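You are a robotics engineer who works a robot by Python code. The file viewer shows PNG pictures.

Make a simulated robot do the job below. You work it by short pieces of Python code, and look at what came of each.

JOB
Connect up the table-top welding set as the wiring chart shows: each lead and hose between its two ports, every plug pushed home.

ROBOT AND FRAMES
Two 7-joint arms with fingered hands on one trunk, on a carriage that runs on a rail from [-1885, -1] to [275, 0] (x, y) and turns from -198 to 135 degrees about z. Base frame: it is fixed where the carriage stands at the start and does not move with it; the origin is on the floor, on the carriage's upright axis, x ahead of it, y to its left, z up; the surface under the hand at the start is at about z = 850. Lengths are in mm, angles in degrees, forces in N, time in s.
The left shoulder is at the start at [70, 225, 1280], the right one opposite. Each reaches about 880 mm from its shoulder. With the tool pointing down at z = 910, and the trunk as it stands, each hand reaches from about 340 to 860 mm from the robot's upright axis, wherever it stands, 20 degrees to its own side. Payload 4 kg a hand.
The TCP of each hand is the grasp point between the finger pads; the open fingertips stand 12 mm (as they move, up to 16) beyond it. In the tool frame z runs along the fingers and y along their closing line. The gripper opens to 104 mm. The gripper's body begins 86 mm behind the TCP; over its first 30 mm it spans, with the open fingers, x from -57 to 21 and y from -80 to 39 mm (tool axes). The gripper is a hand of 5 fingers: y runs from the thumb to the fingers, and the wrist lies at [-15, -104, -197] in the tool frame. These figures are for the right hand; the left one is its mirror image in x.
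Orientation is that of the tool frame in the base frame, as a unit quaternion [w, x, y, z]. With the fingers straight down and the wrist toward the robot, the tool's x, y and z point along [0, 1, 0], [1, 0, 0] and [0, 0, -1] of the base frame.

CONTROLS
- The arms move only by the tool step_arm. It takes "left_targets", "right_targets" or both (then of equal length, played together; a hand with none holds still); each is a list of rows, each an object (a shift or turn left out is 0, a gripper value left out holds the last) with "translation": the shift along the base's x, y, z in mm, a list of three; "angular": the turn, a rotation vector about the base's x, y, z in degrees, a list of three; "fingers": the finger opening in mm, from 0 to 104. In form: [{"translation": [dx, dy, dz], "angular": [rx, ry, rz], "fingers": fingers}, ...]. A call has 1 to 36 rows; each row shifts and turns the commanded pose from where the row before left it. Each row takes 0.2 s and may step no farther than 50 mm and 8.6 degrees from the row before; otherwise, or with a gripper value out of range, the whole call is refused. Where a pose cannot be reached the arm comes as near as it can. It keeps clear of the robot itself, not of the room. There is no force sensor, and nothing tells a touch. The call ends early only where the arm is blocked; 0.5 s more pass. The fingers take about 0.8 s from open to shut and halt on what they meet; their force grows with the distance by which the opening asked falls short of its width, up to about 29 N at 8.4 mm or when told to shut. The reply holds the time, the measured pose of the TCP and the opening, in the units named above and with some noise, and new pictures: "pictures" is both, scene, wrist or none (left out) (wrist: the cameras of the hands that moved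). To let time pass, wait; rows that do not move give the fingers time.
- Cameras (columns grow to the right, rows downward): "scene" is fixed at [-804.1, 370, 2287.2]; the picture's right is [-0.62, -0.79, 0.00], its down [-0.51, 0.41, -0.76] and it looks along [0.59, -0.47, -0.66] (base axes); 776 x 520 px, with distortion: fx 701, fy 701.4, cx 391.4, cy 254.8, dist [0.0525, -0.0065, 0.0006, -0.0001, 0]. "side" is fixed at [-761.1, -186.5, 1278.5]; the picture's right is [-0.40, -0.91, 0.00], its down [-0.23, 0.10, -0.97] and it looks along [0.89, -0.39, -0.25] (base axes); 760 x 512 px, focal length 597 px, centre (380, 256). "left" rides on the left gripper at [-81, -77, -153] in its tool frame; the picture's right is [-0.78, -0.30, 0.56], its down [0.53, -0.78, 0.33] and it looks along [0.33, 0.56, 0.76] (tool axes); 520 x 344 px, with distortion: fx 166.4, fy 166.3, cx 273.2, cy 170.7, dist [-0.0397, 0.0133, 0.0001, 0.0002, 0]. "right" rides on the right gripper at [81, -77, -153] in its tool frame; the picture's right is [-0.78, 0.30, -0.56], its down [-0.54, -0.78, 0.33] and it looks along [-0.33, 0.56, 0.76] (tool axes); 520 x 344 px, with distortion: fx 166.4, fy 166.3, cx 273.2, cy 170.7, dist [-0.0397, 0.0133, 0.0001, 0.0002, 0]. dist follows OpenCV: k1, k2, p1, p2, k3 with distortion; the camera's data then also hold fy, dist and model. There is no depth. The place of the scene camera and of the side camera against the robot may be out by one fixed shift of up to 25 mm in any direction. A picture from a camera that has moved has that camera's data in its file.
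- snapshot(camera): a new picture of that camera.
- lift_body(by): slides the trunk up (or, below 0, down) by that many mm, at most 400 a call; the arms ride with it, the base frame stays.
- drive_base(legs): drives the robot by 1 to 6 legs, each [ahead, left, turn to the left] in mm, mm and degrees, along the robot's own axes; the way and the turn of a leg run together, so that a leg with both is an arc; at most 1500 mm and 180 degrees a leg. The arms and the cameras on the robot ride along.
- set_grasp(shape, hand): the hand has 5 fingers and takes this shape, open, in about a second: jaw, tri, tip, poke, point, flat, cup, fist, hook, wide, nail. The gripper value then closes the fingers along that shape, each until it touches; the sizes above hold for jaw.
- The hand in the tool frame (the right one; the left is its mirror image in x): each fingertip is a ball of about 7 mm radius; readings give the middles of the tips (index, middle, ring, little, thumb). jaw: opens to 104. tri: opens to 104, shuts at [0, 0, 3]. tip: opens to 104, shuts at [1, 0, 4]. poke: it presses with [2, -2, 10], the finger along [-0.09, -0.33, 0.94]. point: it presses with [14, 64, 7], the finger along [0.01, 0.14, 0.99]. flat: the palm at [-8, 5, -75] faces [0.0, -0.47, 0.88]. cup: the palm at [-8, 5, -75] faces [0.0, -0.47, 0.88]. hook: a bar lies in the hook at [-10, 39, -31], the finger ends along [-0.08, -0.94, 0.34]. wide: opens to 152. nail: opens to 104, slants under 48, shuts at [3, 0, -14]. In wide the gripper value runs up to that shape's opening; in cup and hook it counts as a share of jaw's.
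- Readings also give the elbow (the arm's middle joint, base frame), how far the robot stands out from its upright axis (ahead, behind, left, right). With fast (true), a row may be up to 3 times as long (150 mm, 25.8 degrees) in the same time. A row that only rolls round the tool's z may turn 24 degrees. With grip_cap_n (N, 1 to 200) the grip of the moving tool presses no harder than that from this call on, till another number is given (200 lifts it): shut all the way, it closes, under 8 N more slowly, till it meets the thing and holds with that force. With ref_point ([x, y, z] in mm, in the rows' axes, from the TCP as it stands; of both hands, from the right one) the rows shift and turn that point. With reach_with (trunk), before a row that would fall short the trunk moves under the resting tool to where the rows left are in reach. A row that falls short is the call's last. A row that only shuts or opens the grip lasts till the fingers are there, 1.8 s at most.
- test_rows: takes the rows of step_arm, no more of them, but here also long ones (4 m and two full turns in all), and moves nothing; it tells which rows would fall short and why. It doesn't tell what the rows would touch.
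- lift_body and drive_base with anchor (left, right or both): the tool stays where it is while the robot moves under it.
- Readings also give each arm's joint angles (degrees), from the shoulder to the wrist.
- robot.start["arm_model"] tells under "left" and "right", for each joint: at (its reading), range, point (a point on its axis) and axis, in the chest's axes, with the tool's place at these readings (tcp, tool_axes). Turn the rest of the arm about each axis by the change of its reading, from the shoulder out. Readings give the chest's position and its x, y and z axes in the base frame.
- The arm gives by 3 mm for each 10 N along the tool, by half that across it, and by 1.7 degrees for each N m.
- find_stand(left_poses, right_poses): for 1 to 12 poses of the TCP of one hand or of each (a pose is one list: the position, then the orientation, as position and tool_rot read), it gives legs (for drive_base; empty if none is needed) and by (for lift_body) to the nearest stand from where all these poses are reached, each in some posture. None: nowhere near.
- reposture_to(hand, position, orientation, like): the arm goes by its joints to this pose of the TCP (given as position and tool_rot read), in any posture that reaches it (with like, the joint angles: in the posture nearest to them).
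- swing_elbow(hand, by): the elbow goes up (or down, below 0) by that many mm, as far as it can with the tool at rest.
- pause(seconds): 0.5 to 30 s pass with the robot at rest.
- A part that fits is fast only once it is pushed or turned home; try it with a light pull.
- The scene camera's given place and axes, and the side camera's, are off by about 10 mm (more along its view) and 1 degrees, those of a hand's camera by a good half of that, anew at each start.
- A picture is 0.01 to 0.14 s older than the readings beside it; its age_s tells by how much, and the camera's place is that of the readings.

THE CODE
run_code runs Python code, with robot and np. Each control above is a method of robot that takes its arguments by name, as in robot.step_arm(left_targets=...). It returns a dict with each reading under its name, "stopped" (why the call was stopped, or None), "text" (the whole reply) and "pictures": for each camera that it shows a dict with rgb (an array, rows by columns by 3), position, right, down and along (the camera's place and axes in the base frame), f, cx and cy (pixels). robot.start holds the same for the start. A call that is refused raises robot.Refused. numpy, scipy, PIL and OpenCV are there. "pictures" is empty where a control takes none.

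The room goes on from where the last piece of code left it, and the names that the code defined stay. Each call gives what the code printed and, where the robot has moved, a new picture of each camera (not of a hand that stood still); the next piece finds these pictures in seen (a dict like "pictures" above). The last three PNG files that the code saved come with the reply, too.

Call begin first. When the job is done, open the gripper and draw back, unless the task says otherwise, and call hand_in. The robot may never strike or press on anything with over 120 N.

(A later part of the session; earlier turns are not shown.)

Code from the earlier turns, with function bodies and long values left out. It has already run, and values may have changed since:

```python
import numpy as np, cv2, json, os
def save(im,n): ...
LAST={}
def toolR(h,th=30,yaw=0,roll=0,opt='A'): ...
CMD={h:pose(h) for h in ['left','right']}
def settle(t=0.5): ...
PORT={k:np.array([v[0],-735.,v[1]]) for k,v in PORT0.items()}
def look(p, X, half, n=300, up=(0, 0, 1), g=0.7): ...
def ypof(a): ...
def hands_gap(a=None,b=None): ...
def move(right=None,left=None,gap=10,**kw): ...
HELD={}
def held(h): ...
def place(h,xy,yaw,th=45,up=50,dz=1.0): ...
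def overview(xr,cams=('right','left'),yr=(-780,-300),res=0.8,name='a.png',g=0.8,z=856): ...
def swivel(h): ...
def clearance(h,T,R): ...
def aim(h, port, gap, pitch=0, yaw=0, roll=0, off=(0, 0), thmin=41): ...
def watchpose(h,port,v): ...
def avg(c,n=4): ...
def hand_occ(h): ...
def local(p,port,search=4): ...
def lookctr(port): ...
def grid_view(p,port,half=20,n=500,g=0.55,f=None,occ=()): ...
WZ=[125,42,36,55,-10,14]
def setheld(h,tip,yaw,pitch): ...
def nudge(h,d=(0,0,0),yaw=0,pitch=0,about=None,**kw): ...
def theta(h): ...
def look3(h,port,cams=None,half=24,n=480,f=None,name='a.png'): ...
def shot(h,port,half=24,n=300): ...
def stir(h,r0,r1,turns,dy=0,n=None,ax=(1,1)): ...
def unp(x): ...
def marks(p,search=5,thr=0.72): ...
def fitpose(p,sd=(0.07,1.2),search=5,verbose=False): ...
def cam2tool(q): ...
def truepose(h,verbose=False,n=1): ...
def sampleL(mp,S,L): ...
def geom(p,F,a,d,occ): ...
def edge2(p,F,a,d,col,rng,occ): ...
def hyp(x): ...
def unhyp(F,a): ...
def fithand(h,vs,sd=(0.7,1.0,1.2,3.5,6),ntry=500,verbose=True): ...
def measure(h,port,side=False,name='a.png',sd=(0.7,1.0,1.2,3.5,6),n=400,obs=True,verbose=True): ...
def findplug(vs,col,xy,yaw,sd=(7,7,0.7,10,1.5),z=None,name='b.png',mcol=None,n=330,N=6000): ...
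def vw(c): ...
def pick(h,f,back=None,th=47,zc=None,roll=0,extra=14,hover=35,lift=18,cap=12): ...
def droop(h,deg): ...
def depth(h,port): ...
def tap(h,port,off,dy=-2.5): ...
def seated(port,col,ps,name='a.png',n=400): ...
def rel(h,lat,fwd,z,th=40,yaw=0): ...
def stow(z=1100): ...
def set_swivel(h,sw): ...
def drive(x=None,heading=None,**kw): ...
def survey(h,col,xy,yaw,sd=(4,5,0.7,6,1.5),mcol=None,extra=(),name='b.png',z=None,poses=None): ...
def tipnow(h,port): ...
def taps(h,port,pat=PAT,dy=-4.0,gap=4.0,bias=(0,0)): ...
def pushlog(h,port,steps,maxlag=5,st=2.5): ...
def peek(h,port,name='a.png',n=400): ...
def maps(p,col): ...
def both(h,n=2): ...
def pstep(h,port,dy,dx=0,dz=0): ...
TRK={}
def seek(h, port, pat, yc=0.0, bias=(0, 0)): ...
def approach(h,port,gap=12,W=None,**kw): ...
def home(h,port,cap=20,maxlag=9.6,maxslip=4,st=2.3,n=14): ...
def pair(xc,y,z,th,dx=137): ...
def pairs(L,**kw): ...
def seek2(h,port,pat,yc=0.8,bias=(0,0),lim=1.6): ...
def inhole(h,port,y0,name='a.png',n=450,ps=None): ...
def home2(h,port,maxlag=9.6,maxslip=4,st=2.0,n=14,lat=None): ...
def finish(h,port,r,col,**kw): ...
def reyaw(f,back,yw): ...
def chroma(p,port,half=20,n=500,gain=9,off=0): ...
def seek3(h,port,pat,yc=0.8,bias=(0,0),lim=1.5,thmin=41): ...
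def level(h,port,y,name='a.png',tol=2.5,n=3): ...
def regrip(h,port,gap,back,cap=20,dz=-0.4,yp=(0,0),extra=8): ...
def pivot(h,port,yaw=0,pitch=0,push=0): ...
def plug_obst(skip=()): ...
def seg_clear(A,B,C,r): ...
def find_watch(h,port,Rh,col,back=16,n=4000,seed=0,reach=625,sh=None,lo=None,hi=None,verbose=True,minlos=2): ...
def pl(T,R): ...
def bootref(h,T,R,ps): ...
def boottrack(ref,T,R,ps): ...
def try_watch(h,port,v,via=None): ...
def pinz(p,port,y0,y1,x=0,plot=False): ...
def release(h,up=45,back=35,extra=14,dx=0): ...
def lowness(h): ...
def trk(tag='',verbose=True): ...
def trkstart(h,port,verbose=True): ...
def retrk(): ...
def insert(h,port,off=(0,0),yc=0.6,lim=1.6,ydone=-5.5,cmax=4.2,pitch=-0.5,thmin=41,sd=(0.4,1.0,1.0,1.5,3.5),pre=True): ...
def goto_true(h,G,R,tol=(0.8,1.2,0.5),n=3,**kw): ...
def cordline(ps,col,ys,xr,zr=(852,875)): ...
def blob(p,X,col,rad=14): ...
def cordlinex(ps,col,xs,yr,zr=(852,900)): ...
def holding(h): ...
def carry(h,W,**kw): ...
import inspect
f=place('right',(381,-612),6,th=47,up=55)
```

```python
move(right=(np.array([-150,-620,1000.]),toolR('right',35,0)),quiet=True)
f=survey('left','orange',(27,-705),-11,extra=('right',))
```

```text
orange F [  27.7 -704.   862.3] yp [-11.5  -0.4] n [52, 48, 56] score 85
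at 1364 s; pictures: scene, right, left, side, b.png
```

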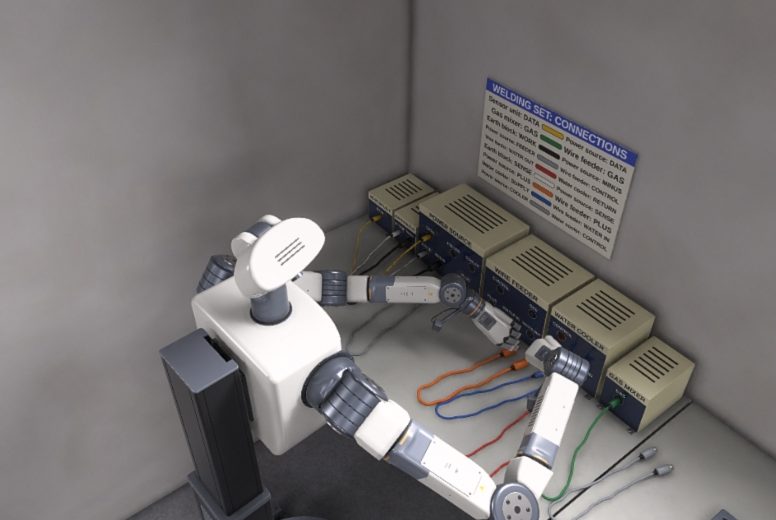

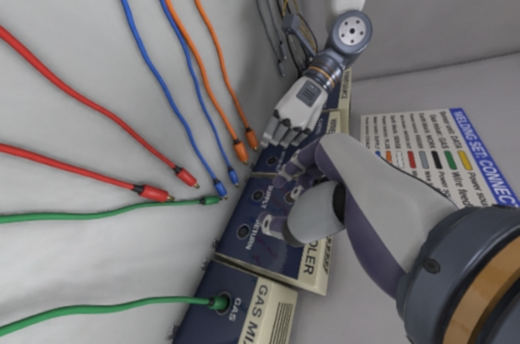

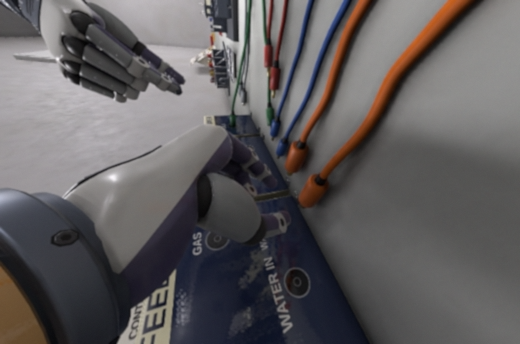

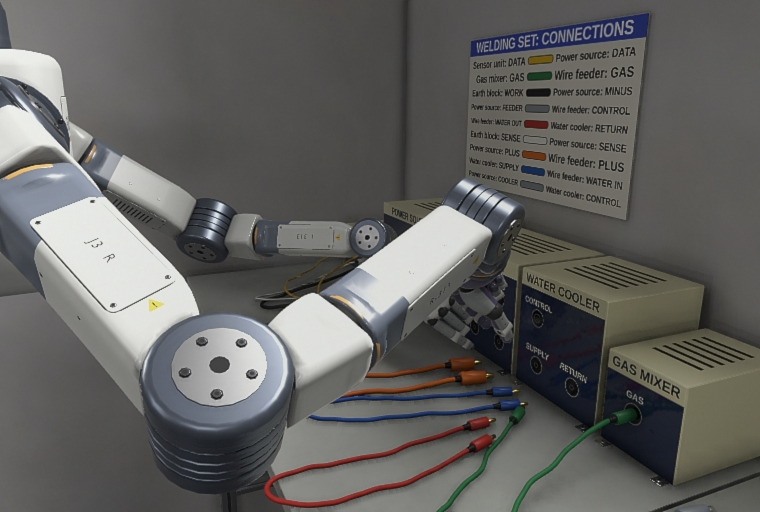

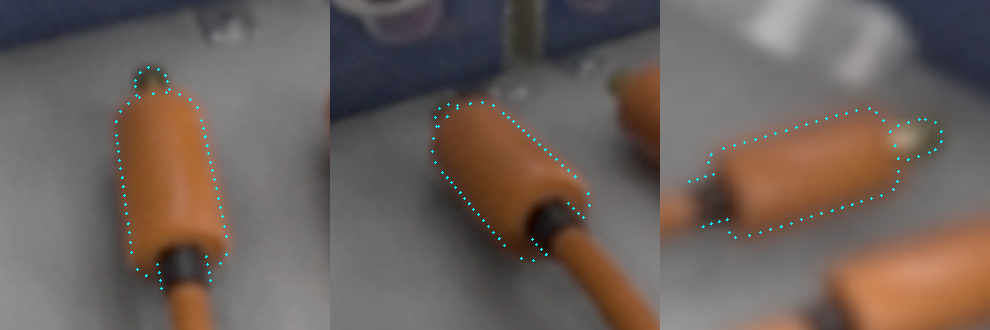

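```python
print(LAST['right_elbow'],swivel('right'),LAST['left_elbow'],swivel('left'))
pick('left',f,back=23,cap=14,th=47,zc=861.3,extra=12)
print(holding('left'),lowness('left'))
carry('left',[(np.array([100,-672,890.]),toolR('left',47,-3)),(np.array([190,-665,895.]),toolR('left',47,5)),(np.array([275,-665,897.]),toolR('left',47,6))],step=15,ast=5)
settle(); print(holding('left'),lowness('left'))
move(right=(np.array([60,-600,980.]),toolR('right',30,0)),quiet=True); settle()
overview((-150,400),cams=('right',))
```

```text
[-373.0, -235.9, 1087.7] (59, 236, 464) [361.2, -330.3, 1053.9] (48, 154, 587)
left pick err [-0.2  0.1 -0.5] w 16.8 [-0.4, 14.0, 4.3] [0.1, -17.3, 2.8]
True (-1.8, 23.1)
True (-2.0, 23.3)
at 1378 s; pictures: scene, right, left, side, a.png
```

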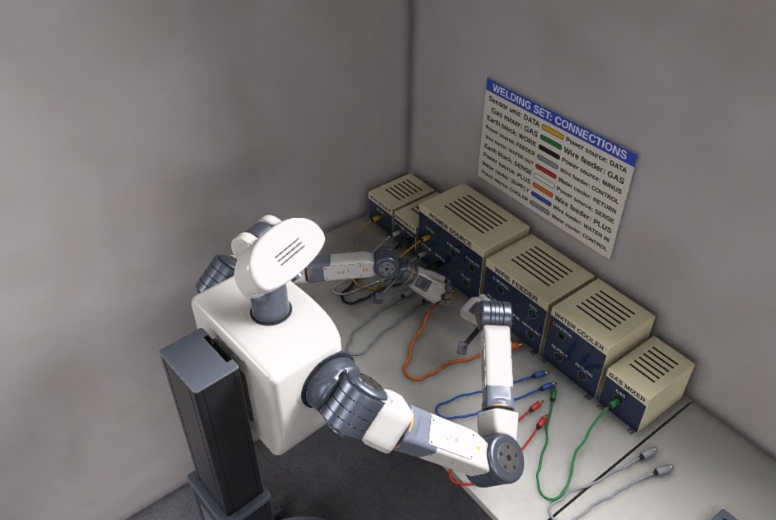

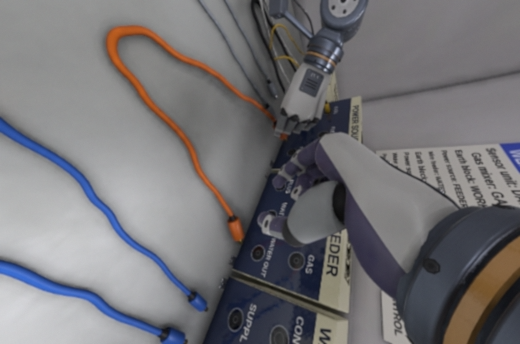

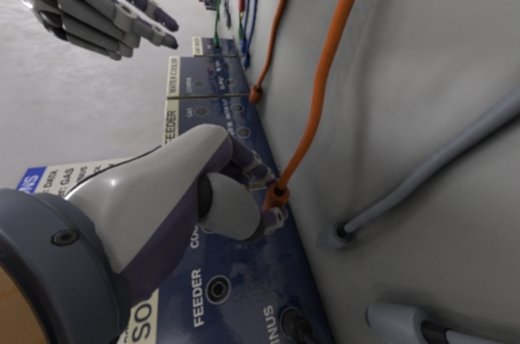

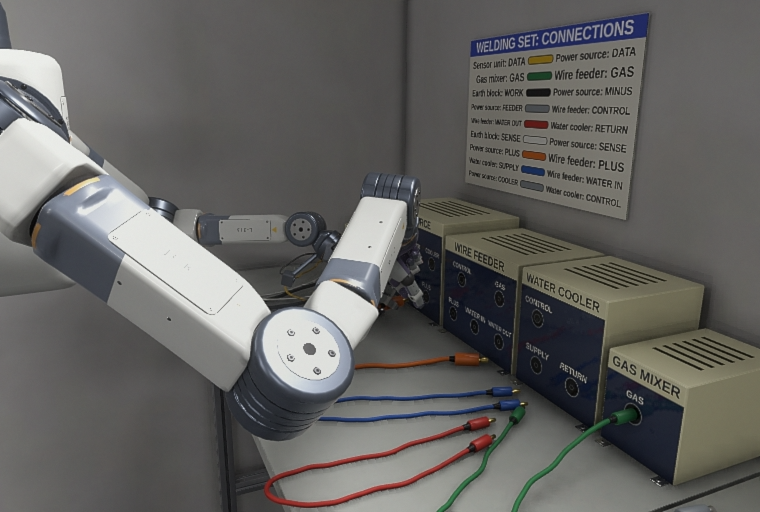

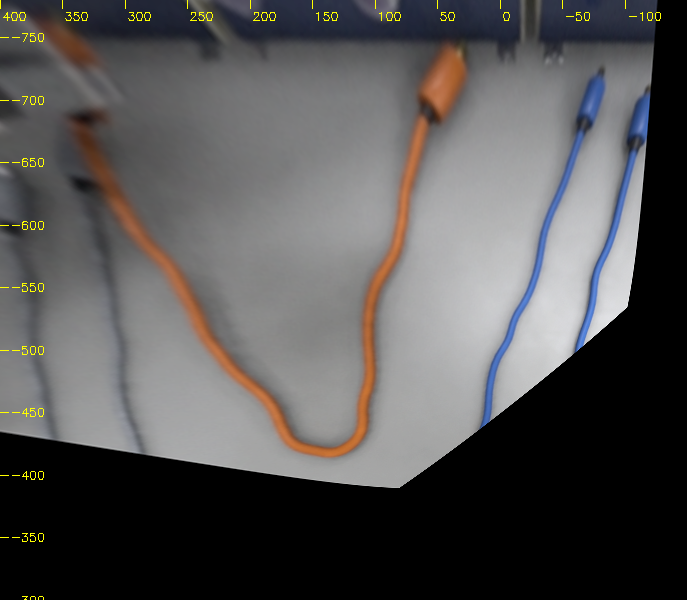

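```python
WB=[85,57,122,66,-28,22]
for v in (WB,WZ): print(try_watch('left','PS_PLUS',v))
T,R=aim('left','PS_PLUS',12); print(T,ypof(R@HELD['left']['a']))
print(clearance('right',*watchpose('left','PS_PLUS',WB))[:3],hands_gap(watchpose('left','PS_PLUS',WB),(T,R)))
print(clearance('right',*watchpose('left','PS_PLUS',WZ))[:3],hands_gap(watchpose('left','PS_PLUS',WZ),(T,R)))
```

```text
(True, 'every row is in reach\nright fingertips at the last pose, as now bent (base frame): [[217.0, -687.0, 1027.0], [165.0, -665.0, 1044.0], [157.0, -669.0, 1059.0], [151.0, -671.0, 1071.0], [178.0, -706.0, ')
(True, 'every row is in reach\nright fingertips at the last pose, as now bent (base frame): [[179.0, -708.0, 937.0], [138.0, -677.0, 967.0], [132.0, -682.0, 983.0], [128.0, -684.0, 996.0], [134.0, -714.0, 925.')
[ 278.8 -695.1  896.6] (np.float64(0.0), np.float64(4.927787978008144e-15))
[(np.float64(75.7), 'thb', 'box'), (np.float64(76.0), 'palm', 'box'), (np.float64(77.3), 'ringk', 'box')] (np.float64(24.6), 'tip', 'mcp')
[(np.float64(47.1), 'lilk', 'box'), (np.float64(49.7), 'ringk', 'box'), (np.float64(54.8), 'cam', 'table')] (np.float64(37.9), 'idxk', 'mcp3')
at 1378 s; pictures: scene, side
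```

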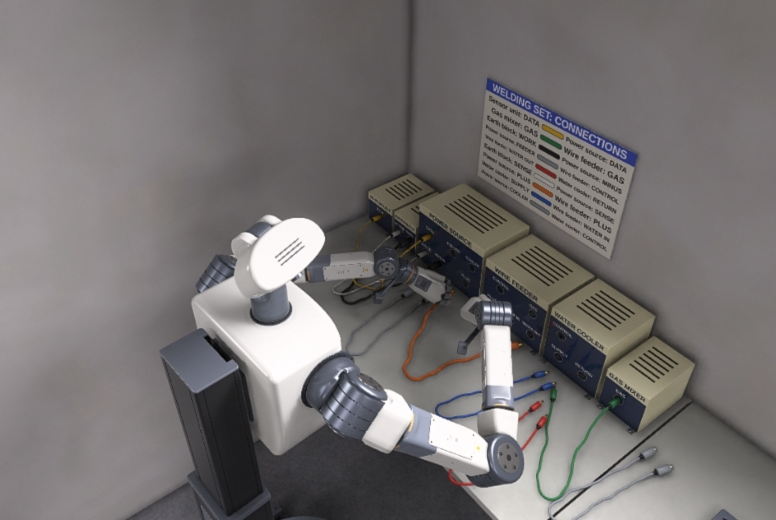

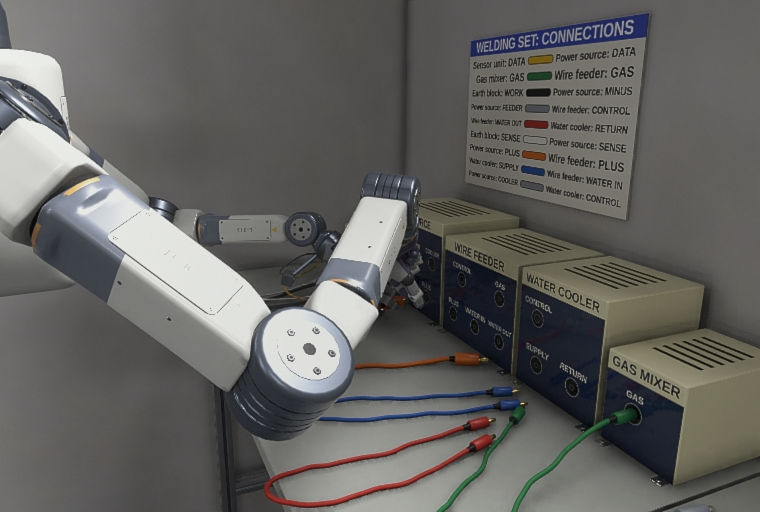

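```python
v=find_watch('left','PS_PLUS',R,'orange',back=23,reach=605,lo=[40,15,0,25,-45,-25.],hi=[220,140,130,70,25,30.])
print(try_watch('left','PS_PLUS',v))
approach('left','PS_PLUS',gap=10,W=list(v))
f=measure('left','PS_PLUS'); print(lowness('left'),theta('left'))
```

```text
[220.0, 36.0, 3.0, 54.0, 25.0, -24.0] (np.float64(2.138250765079933), np.float64(0.6616342811495851), np.float64(0.6032377013197687), np.float64(0.7312143528432737), array([ 6. ,  2.2,  9.8,  8.7, 10.9]), array([-205.,  216.,   53.]), array([373.,  72.]), np.float64(65.59666464928256))
(True, 'every row is in reach\nright fingertips at the last pose, as now bent (base frame): [[78.0, -726.0, 889.0], [85.0, -689.0, 934.0], [87.0, -694.0, 951.0], [91.0, -697.0, 964.0], [39.0, -707.0, 907.0]]')
left prior [ 0.8 -0.8 23.   0.  -2.2] fit [-0.1 -1.1 22.2  4.8  4.3] n [27, 21]
tip-port [ 0.5 10.9  3.9] yaw,pitch [4.8 6.6] theta 47.2 marks [14, 4] w 15.7
(-1.8, 22.8) 47.184436051488525
at 1382 s; pictures: scene, right, left, side, a.png
```

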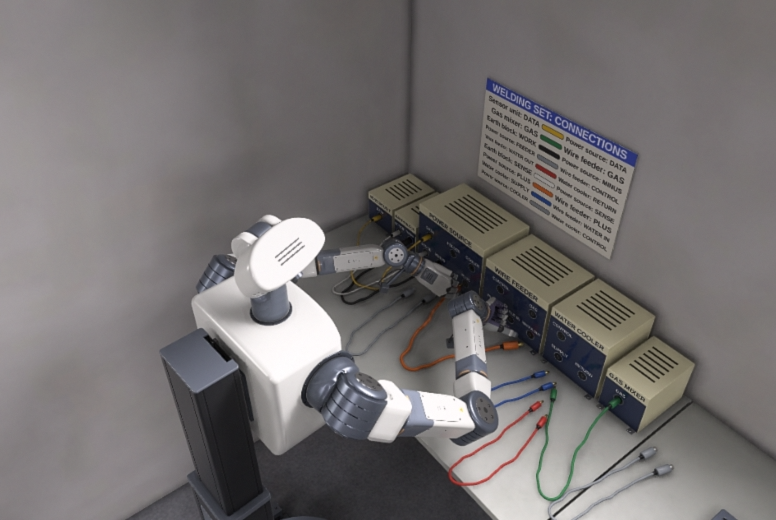

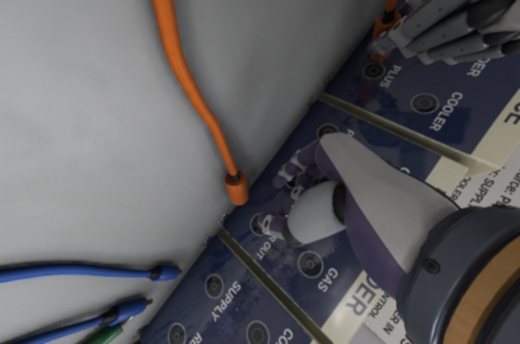

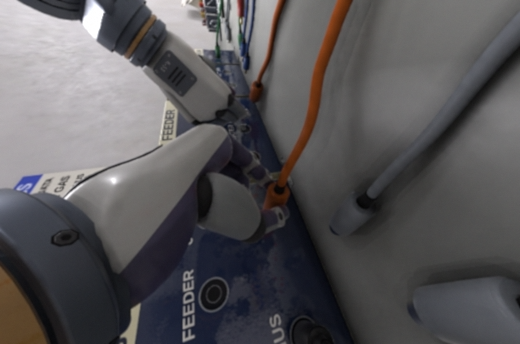

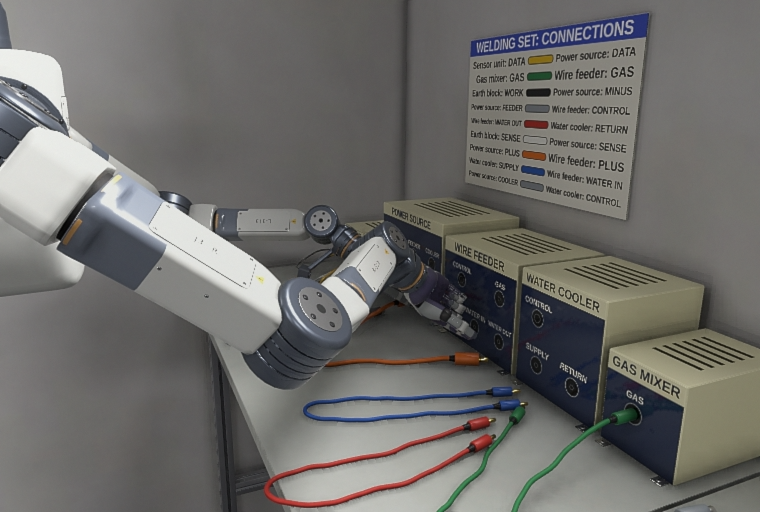

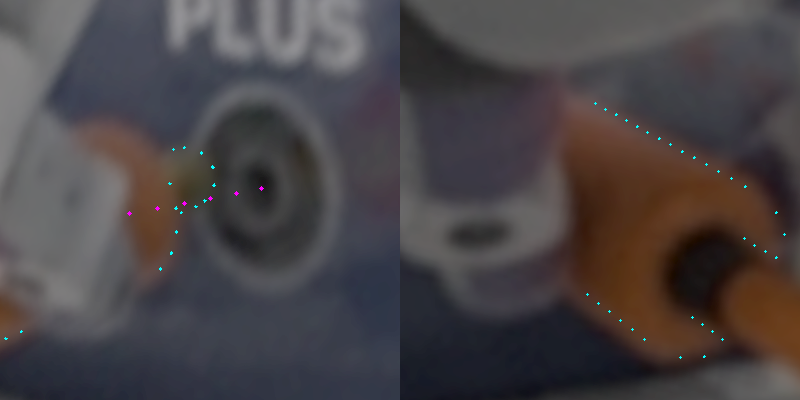

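```python
R=CMD['left'][1]
for w in (WB,WZ):
    find_watch('left','PS_PLUS',R,'orange',back=23,reach=640,lo=list(np.array(w)-1.),hi=list(np.array(w)+1.),n=30,minlos=-10)
v2=find_watch('left','PS_PLUS',R,'orange',back=23,reach=615,lo=[60,25,20,45,-35,0.],hi=[150,80,130,70,5,30.],minlos=1)
if v2 is not None: print(try_watch('left','PS_PLUS',v2))
```

```text
[84.0, 58.0, 121.0, 67.0, -28.0, 22.0] (np.float64(2.6052503232688604), np.float64(0.43323938974583637), np.float64(0.5127127607525043), np.float64(0.6873347850536494), array([13.9,  9.3, 18.4,  1.9,  3.6]), array([-222.,  177.,   76.]), array([183., 190.]), np.float64(17.84252785738498))
[124.0, 42.0, 36.0, 55.0, -9.0, 13.0] (np.float64(3.1675756865047493), np.float64(0.36220747568105155), np.float64(0.42392940679622954), np.float64(0.5498874886095965), array([12.3,  7.8, 16.6, 10.5, 12.1]), array([-230.,  197.,   35.]), array([258., 152.]), np.float64(34.344409721551635))
[69.0, 36.0, 130.0, 70.0, -16.0, 30.0] (np.float64(2.0706757771600306), np.float64(0.593657179208447), np.float64(0.5488670261363855), np.float64(0.8765916270370654), array([4.8, 1.3, 8.2, 3. , 6.1]), array([-167.,  184.,   69.]), array([160., 182.]), np.float64(17.4363517886285))
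(True, 'every row is in reach\nright fingertips at the last pose, as now bent (base frame): [[233.0, -712.0, 1037.0], [185.0, -678.0, 1047.0], [174.0, -680.0, 1060.0], [166.0, -679.0, 1072.0], [194.0, -721.0, ')
at 1382 s; pictures: scene, side
```

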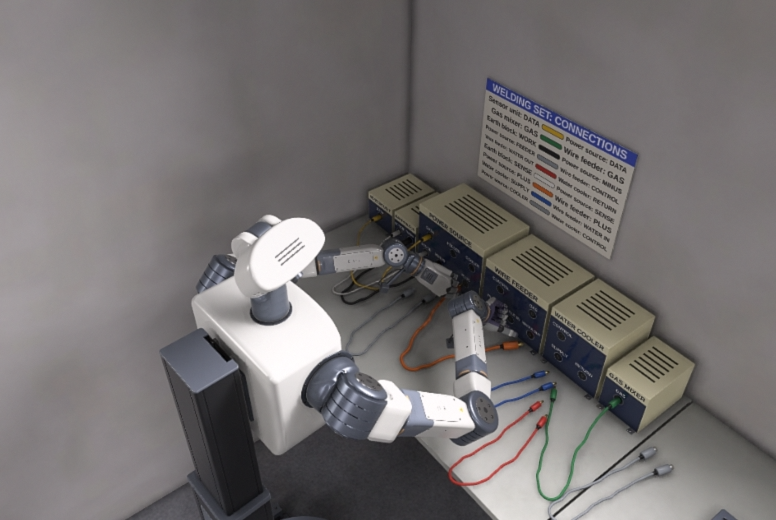

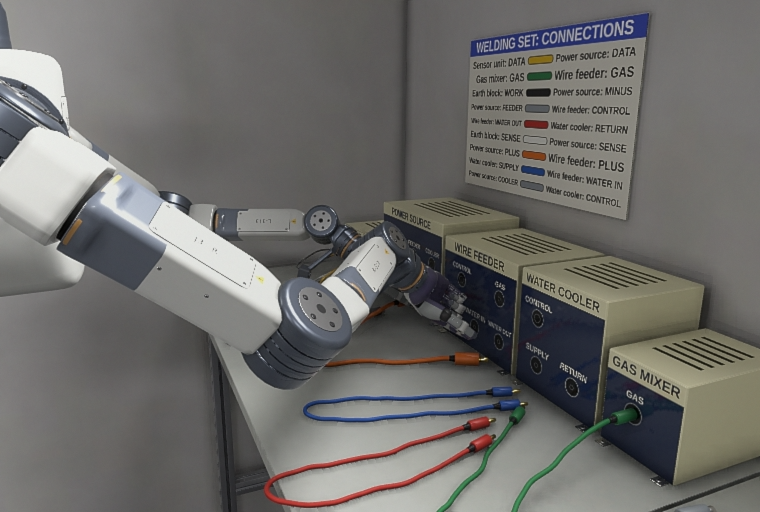

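```python
WF_=[220,36,3,54,25,-24]
nudge('left',(0,-3,-3.5),yaw=-2.5,pitch=-6,margin=-14)
f=measure('left','PS_PLUS'); print(lowness('left'),theta('left'))
```

```text
left prior [ 0.4 -1.1 22.2  4.8  4.3] fit [-0.1 -0.6 22.1  2.2  5.6] n [22, 27]
tip-port [-1.1  7.9  1.6] yaw,pitch [-0.1  1.9] theta 41.2 marks [13, 4] w 15.8
(-1.8, 21.8) 41.15579019552821
at 1383 s; pictures: scene, left, side, a.png
```

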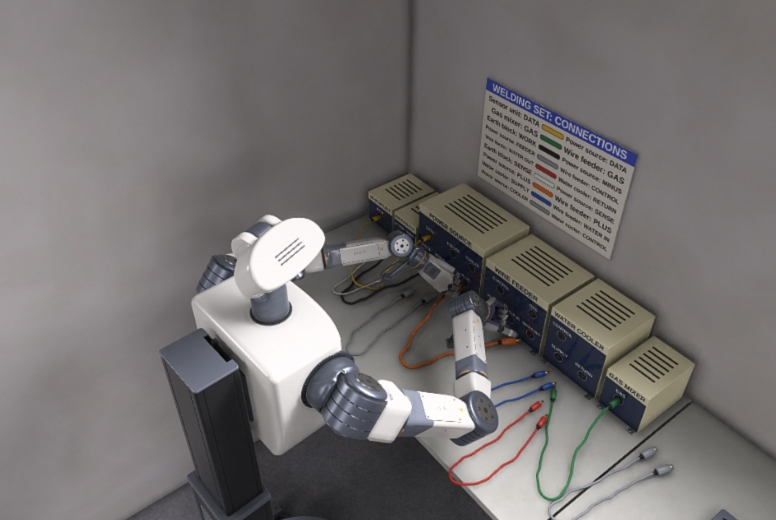

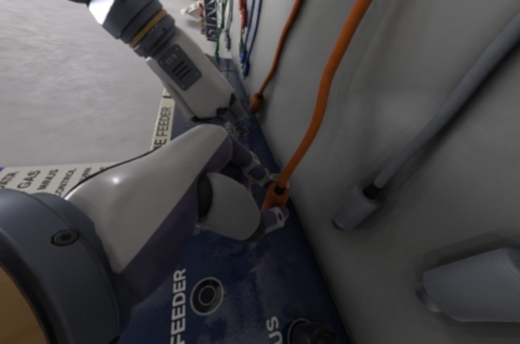

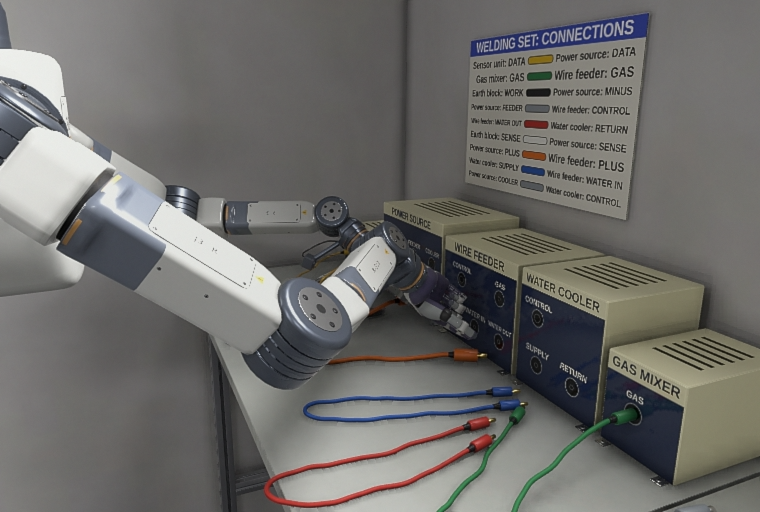

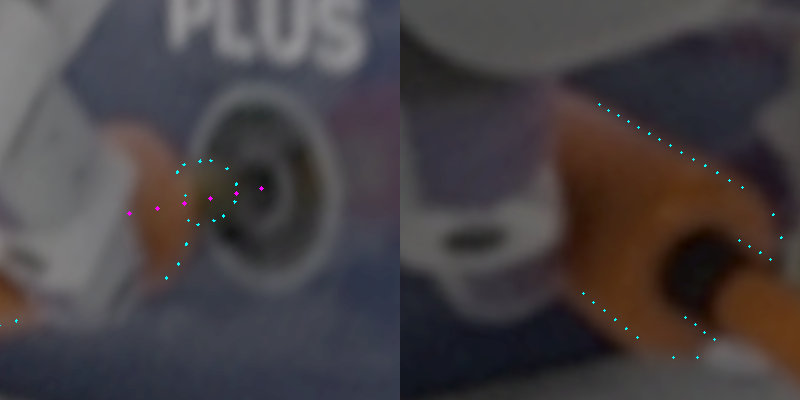

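```python
res=insert('left','PS_PLUS',(0,0),thmin=40); print(res)
save(np.hstack([grid_view(p,'PS_PLUS',35,400)[0] for p in TRK['ps']]),'b.png')
```

```text
tip-port [-1.2  8.3  1.1] yaw,pitch [-0.3  1.1] theta 41.2 marks [13, 4] w 15.8
   lowness,back (-1.8, 21.4)
   start [ 0.6  3.5 -0.1] boot [ 1.  63.1 -1.3]
    y 0.8 c 1.1 hand [ 1.1  0.5 -0. ] boot [ 1.3 -1.4] slip [-0.1  0.3 -0.2] [0.25, 0.32]
    y 0.6 c 2.1 hand [ 0.7  0.1 -0. ] boot [ 0.6 -1.3] slip [-0.4  0.6 -0.3] [0.21, 0.34]
blocked
at 1387 s; pictures: scene, side, b.png
```

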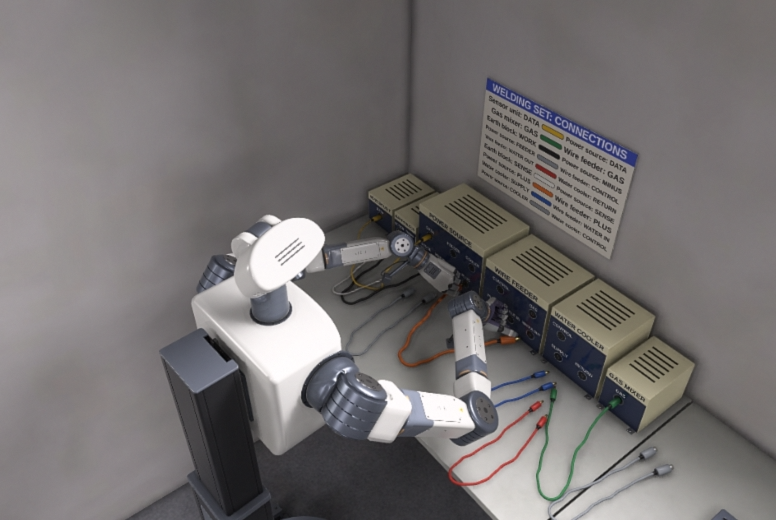

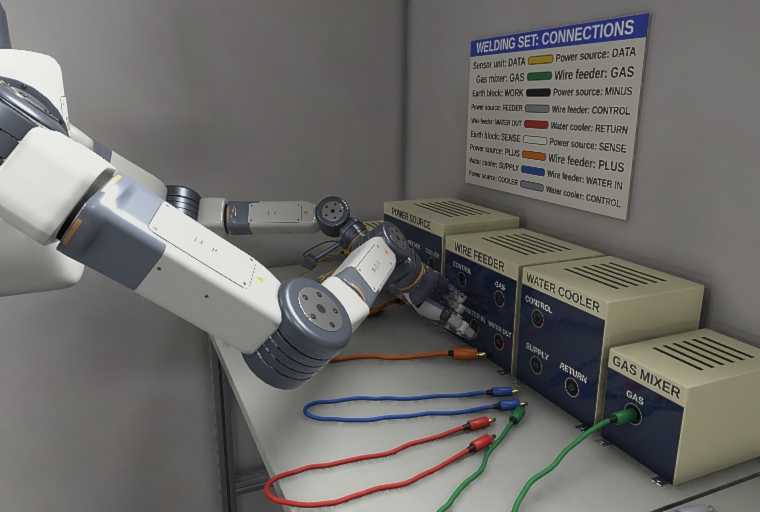

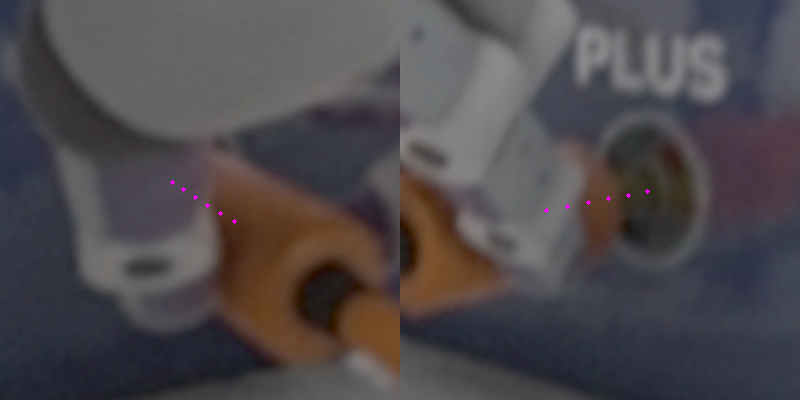

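```python
res=insert('left','PS_PLUS',(2.5,0),thmin=40); print(res)
save(np.hstack([grid_view(p,'PS_PLUS',30,400)[0] for p in TRK['ps']]),'b.png')
```

```text
tip-port [-0.5  6.1  0.9] yaw,pitch [-0.4  2.4] theta 41.1 marks [12, 4] w 15.7
   lowness,back (-1.4, 21.5)
   start [ 3.1  3.8 -0.3] boot [ 3.6 63.2 -2.7]
    y 0.8 c 1.1 hand [ 3.5  0.2 -0.3] boot [ 4.4 -2.7] slip [0.6 0.6 0. ] [0.19, 0.21]
    y 0.9 c 2.4 hand [ 3.1 -0.1 -0.1] boot [ 4.  -2.7] slip [ 0.5  1.  -0.1] [0.2, 0.23]
blocked
at 1392 s; pictures: scene, left, side, b.png
```

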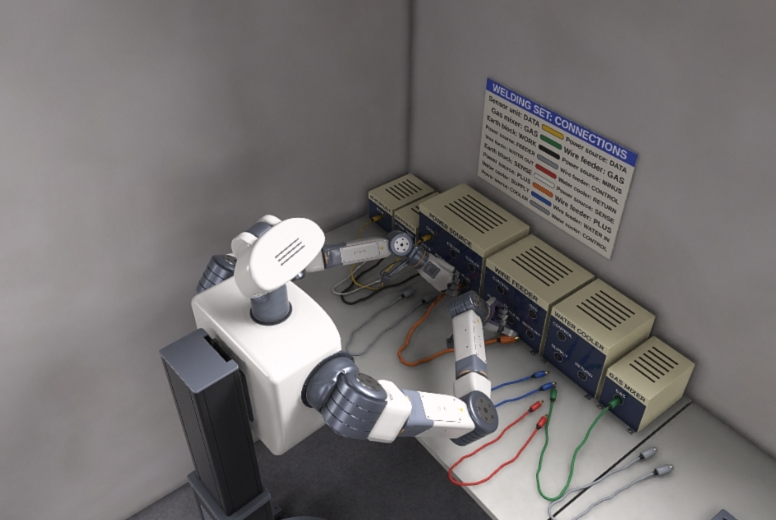

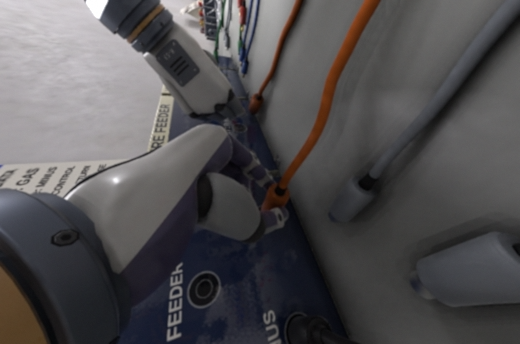

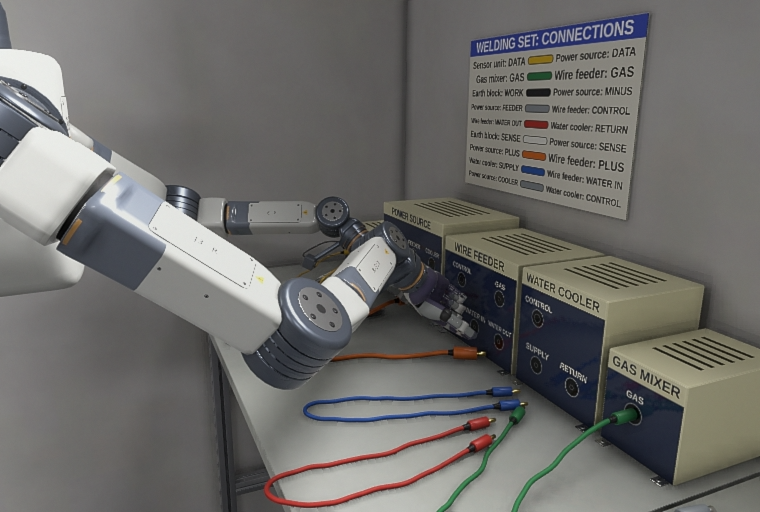

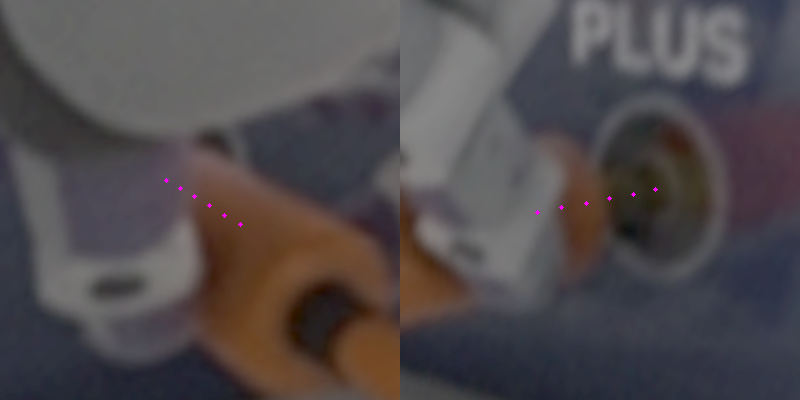

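```python
p1=fitpose(avg('right',8))[0]
f1=measure('left','PS_PLUS',name=None)
nudge('left',(-2.5,9,0),margin=-14)
p2=fitpose(avg('right',8))[0]
f2=measure('left','PS_PLUS',name=None)
def both_views(p,port,f,half=25,n=480,g=0.5):
    return np.vstack([grid_view(p,port,half,n,g=g,f=f)[0],chroma(p,port,half,n,gain=5)])
save(np.hstack([both_views(p1,'PS_PLUS',f1),both_views(p2,'PS_PLUS',f2)]),'a.png')
```

```text
left prior [ 0.6 -0.7 21.7  1.9  6.2] fit [ 0.1 -0.4 21.3  0.2  6.7] n [27, 25]
tip-port [3.1 5.6 0.5] yaw,pitch [-2.  3.] theta 41.2 marks [13, 5] w 16.7
left prior [ 0.8 -0.4 21.3  0.2  6.7] fit [ 0.5 -0.3 21.5 -0.2  6.1] n [24, 26]
tip-port [ 0.4 13.7  0.3] yaw,pitch [-2.5  2.4] theta 41.1 marks [14, 4] w 16.7
at 1393 s; pictures: scene, left, side, a.png
```

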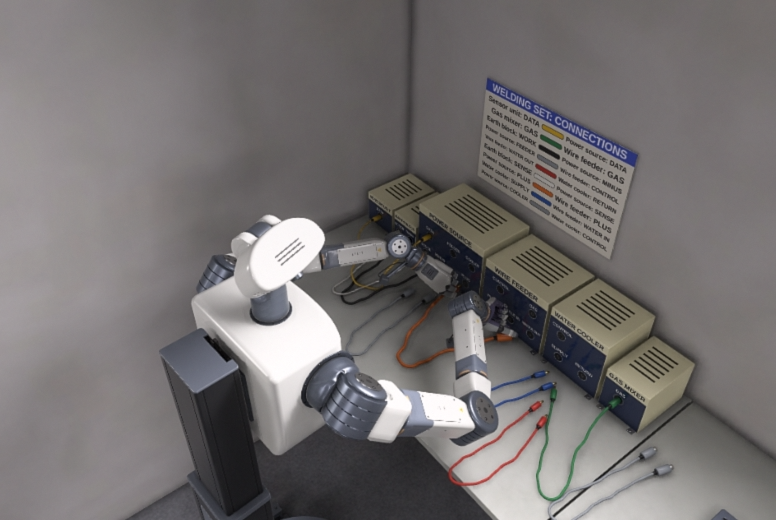

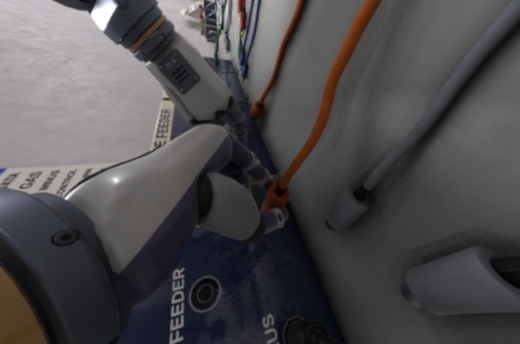

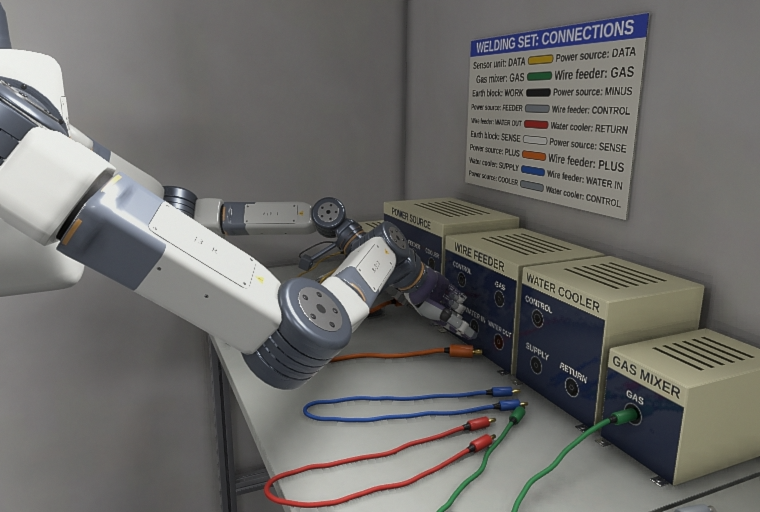

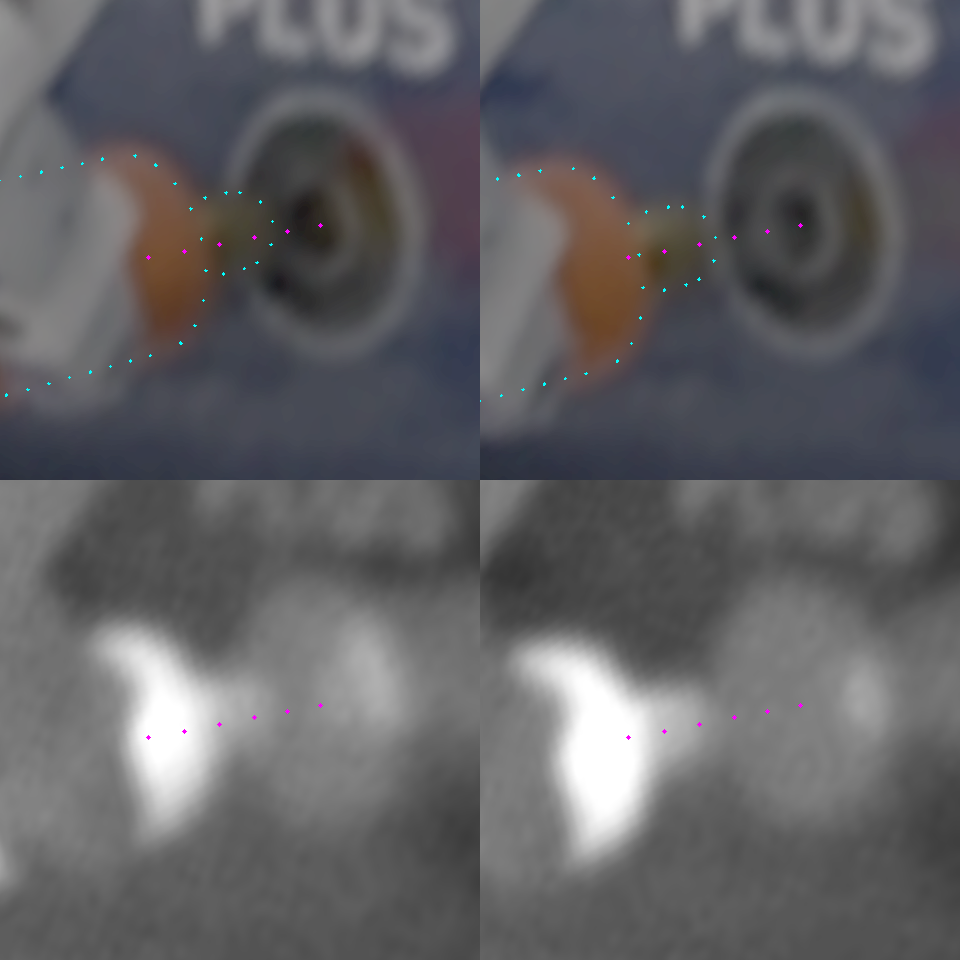

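```python
nudge('left',(-1,-5,0),yaw=1.5,pitch=-2.5,margin=-14)
for off in [(-1.8,-0.2),(1.5,-0.3)]:
    res=insert('left','PS_PLUS',off,thmin=38); print(off,res)
    if res!='blocked': break
save(np.hstack([grid_view(p,'PS_PLUS',30,400)[0] for p in TRK['ps']]),'b.png')
```

```text
tip-port [ 0.3 10.   0.6] yaw,pitch [-0.6  0.7] theta 38.5 marks [13, 5] w 16.7
   lowness,back (-2.6, 21.9)
   start [-1.9  3.5 -0.6] boot [ 0.2 64.  -1.8]
    y 0.9 c 1.2 hand [-2.7 -1.2  0.2] boot [-3.1 -1.2] slip [-1.1  2.1 -0.7] [0.37, 0.5]
    y 0.9 c 2.4 hand [-2.6 -1.1 -0.6] boot [-2.7 -2.1] slip [-0.8  2.  -0.9] [0.26, 0.43]
(-1.8, -0.2) blocked
tip-port [-1.8  3.8 -1. ] yaw,pitch [-2.   0.9] theta 38.5 marks [12, 5] w 15.8
   lowness,back (-2.3, 22.2)
   start [0.8 3.3 0.1] boot [ 2.6 62.  -1.1]
    y 0.8 c 1.1 hand [ 0.3 -0.3  0.8] boot [ 1.5 -0.8] slip [-0.8  1.1 -0.6] [0.17, 0.4]
    y 0.6 c 2.1 hand [ 0.7 -0.7  0.1] boot [ 2.1 -1.5] slip [-0.7  1.3 -0.6] [0.11, 0.29]
(1.5, -0.3) blocked
at 1403 s; pictures: scene, left, side, b.png
```

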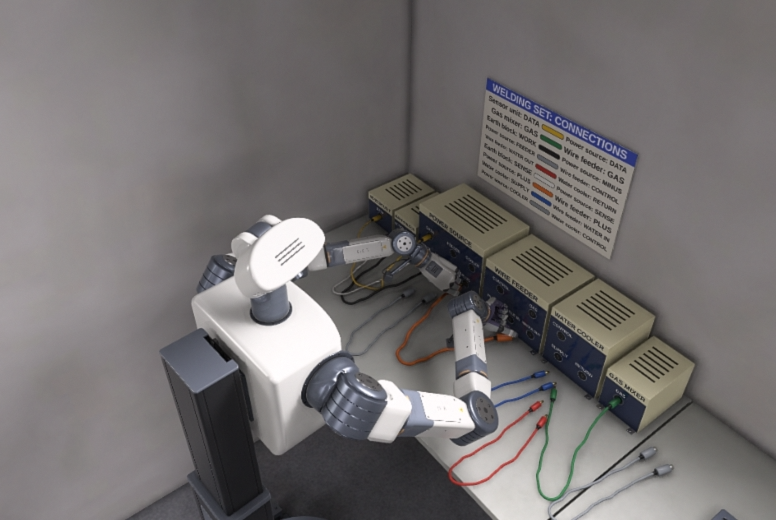

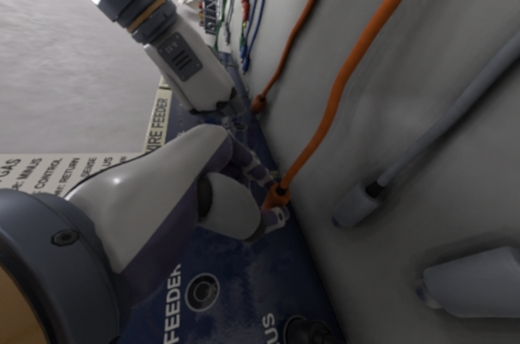

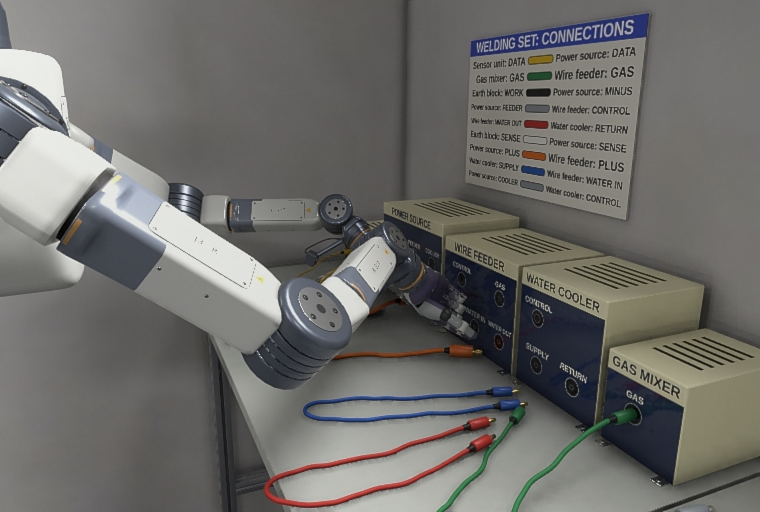

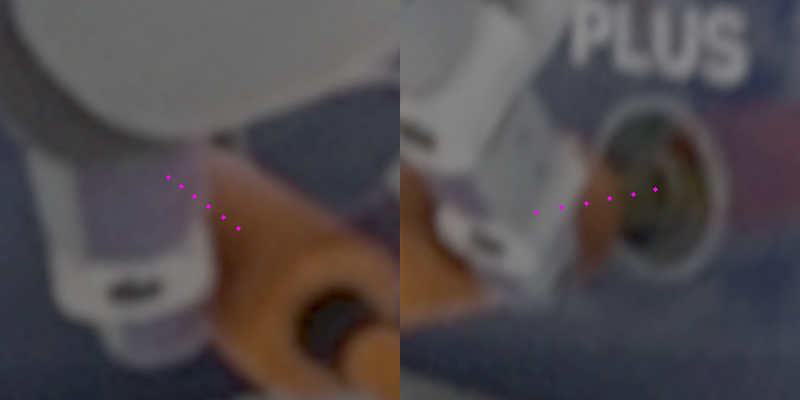

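```python
f=measure('left','PS_PLUS',name=None,sd=(0.4,1.0,1.0,1.5,3.5))
trkstart('left','PS_PLUS'); r=trk()
e=np.array([0.5,0,0])-r['tip']; e[1]=2.2-r['y']; nudge('left',e,margin=-14); r=trk()
e=np.array([0.5,0,0])-r['tip']; e[1]=min(0.5-r['y'],-1.0); nudge('left',e,margin=-14); r=trk()
p3=fitpose(avg('right',12))[0]; f3=measure('left','PS_PLUS',name=None,sd=(0.4,1.0,1.0,1.5,3.5))
def lk(p,port,half=16,n=480,lo=10,hi=70,f=None):
    q=dict(p); q['rgb']=np.clip((p['rgb'].astype(float)-lo)*255/(hi-lo),0,255).astype(np.uint8)
    im,to,_=look(q,PORT[port]+[0,4,0],half,n,g=0.8)
    for r_,c in((4.1,(255,0,255)),):
        for t in np.linspace(0,2*np.pi,24,endpoint=False):
            i,j=to(PORT[port]+[r_*np.cos(t),0.6,r_*np.sin(t)]); cv2.circle(im,(int(round(i)),int(round(j))),1,c,-1)
    return im
print(p3['rgb'][60:90,360:390].min(),np.percentile(p3['rgb'][60:90,360:390],[10,50,90]))
save(np.hstack([lk(p2,'PS_PLUS'),lk(p3,'PS_PLUS'),grid_view(p3,'PS_PLUS',20,480,g=0.5,f=f3)[0]]),'a.png')
```

```text
left prior [ 1.2 -0.6 21.6 -1.1  7.4] fit [ 0.7 -1.2 21.8  0.2  8.3] n [26, 26]
tip-port [1.5 4.7 0. ] yaw,pitch [-0.8  1.9] theta 38.5 marks [13, 5] w 15.6
track from [1.5 4.7 0. ] boot [ 2.3 63.6 -1.9] [688, 1011]
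 hand [1.5 4.7 0. ] plug y 4.7 boot [ 2.3 -1.9] lag [-0.  0. -0.] slip [-0.  0. -0.] [0.04, 0.01] w 15.6
 hand [ 1.   2.2 -0. ] plug y 2.3 boot [ 1.8 -2.2] lag [ 0.6 -0.  -0.1] slip [-0.   0.1 -0.2] [0.04, 0.17] w 15.6
 hand [0.6 0.9 0.8] plug y 0.6 boot [ 0.8 -1.4] lag [0.5 0.6 0.8] slip [-0.4 -0.4 -0.3] [0.12, 0.3] w 15.6
left prior [ 1.1 -1.2 21.8  0.2  8.3] fit [ 0.7 -0.9 21.9 -0.1  7.8] n [22, 26]
tip-port [0.4 0.8 0.7] yaw,pitch [-0.9  1.3] theta 38.5 marks [13, 5] w 15.6
2 [13.  24.  49.1]
at 1405 s; pictures: scene, left, side, a.png
```

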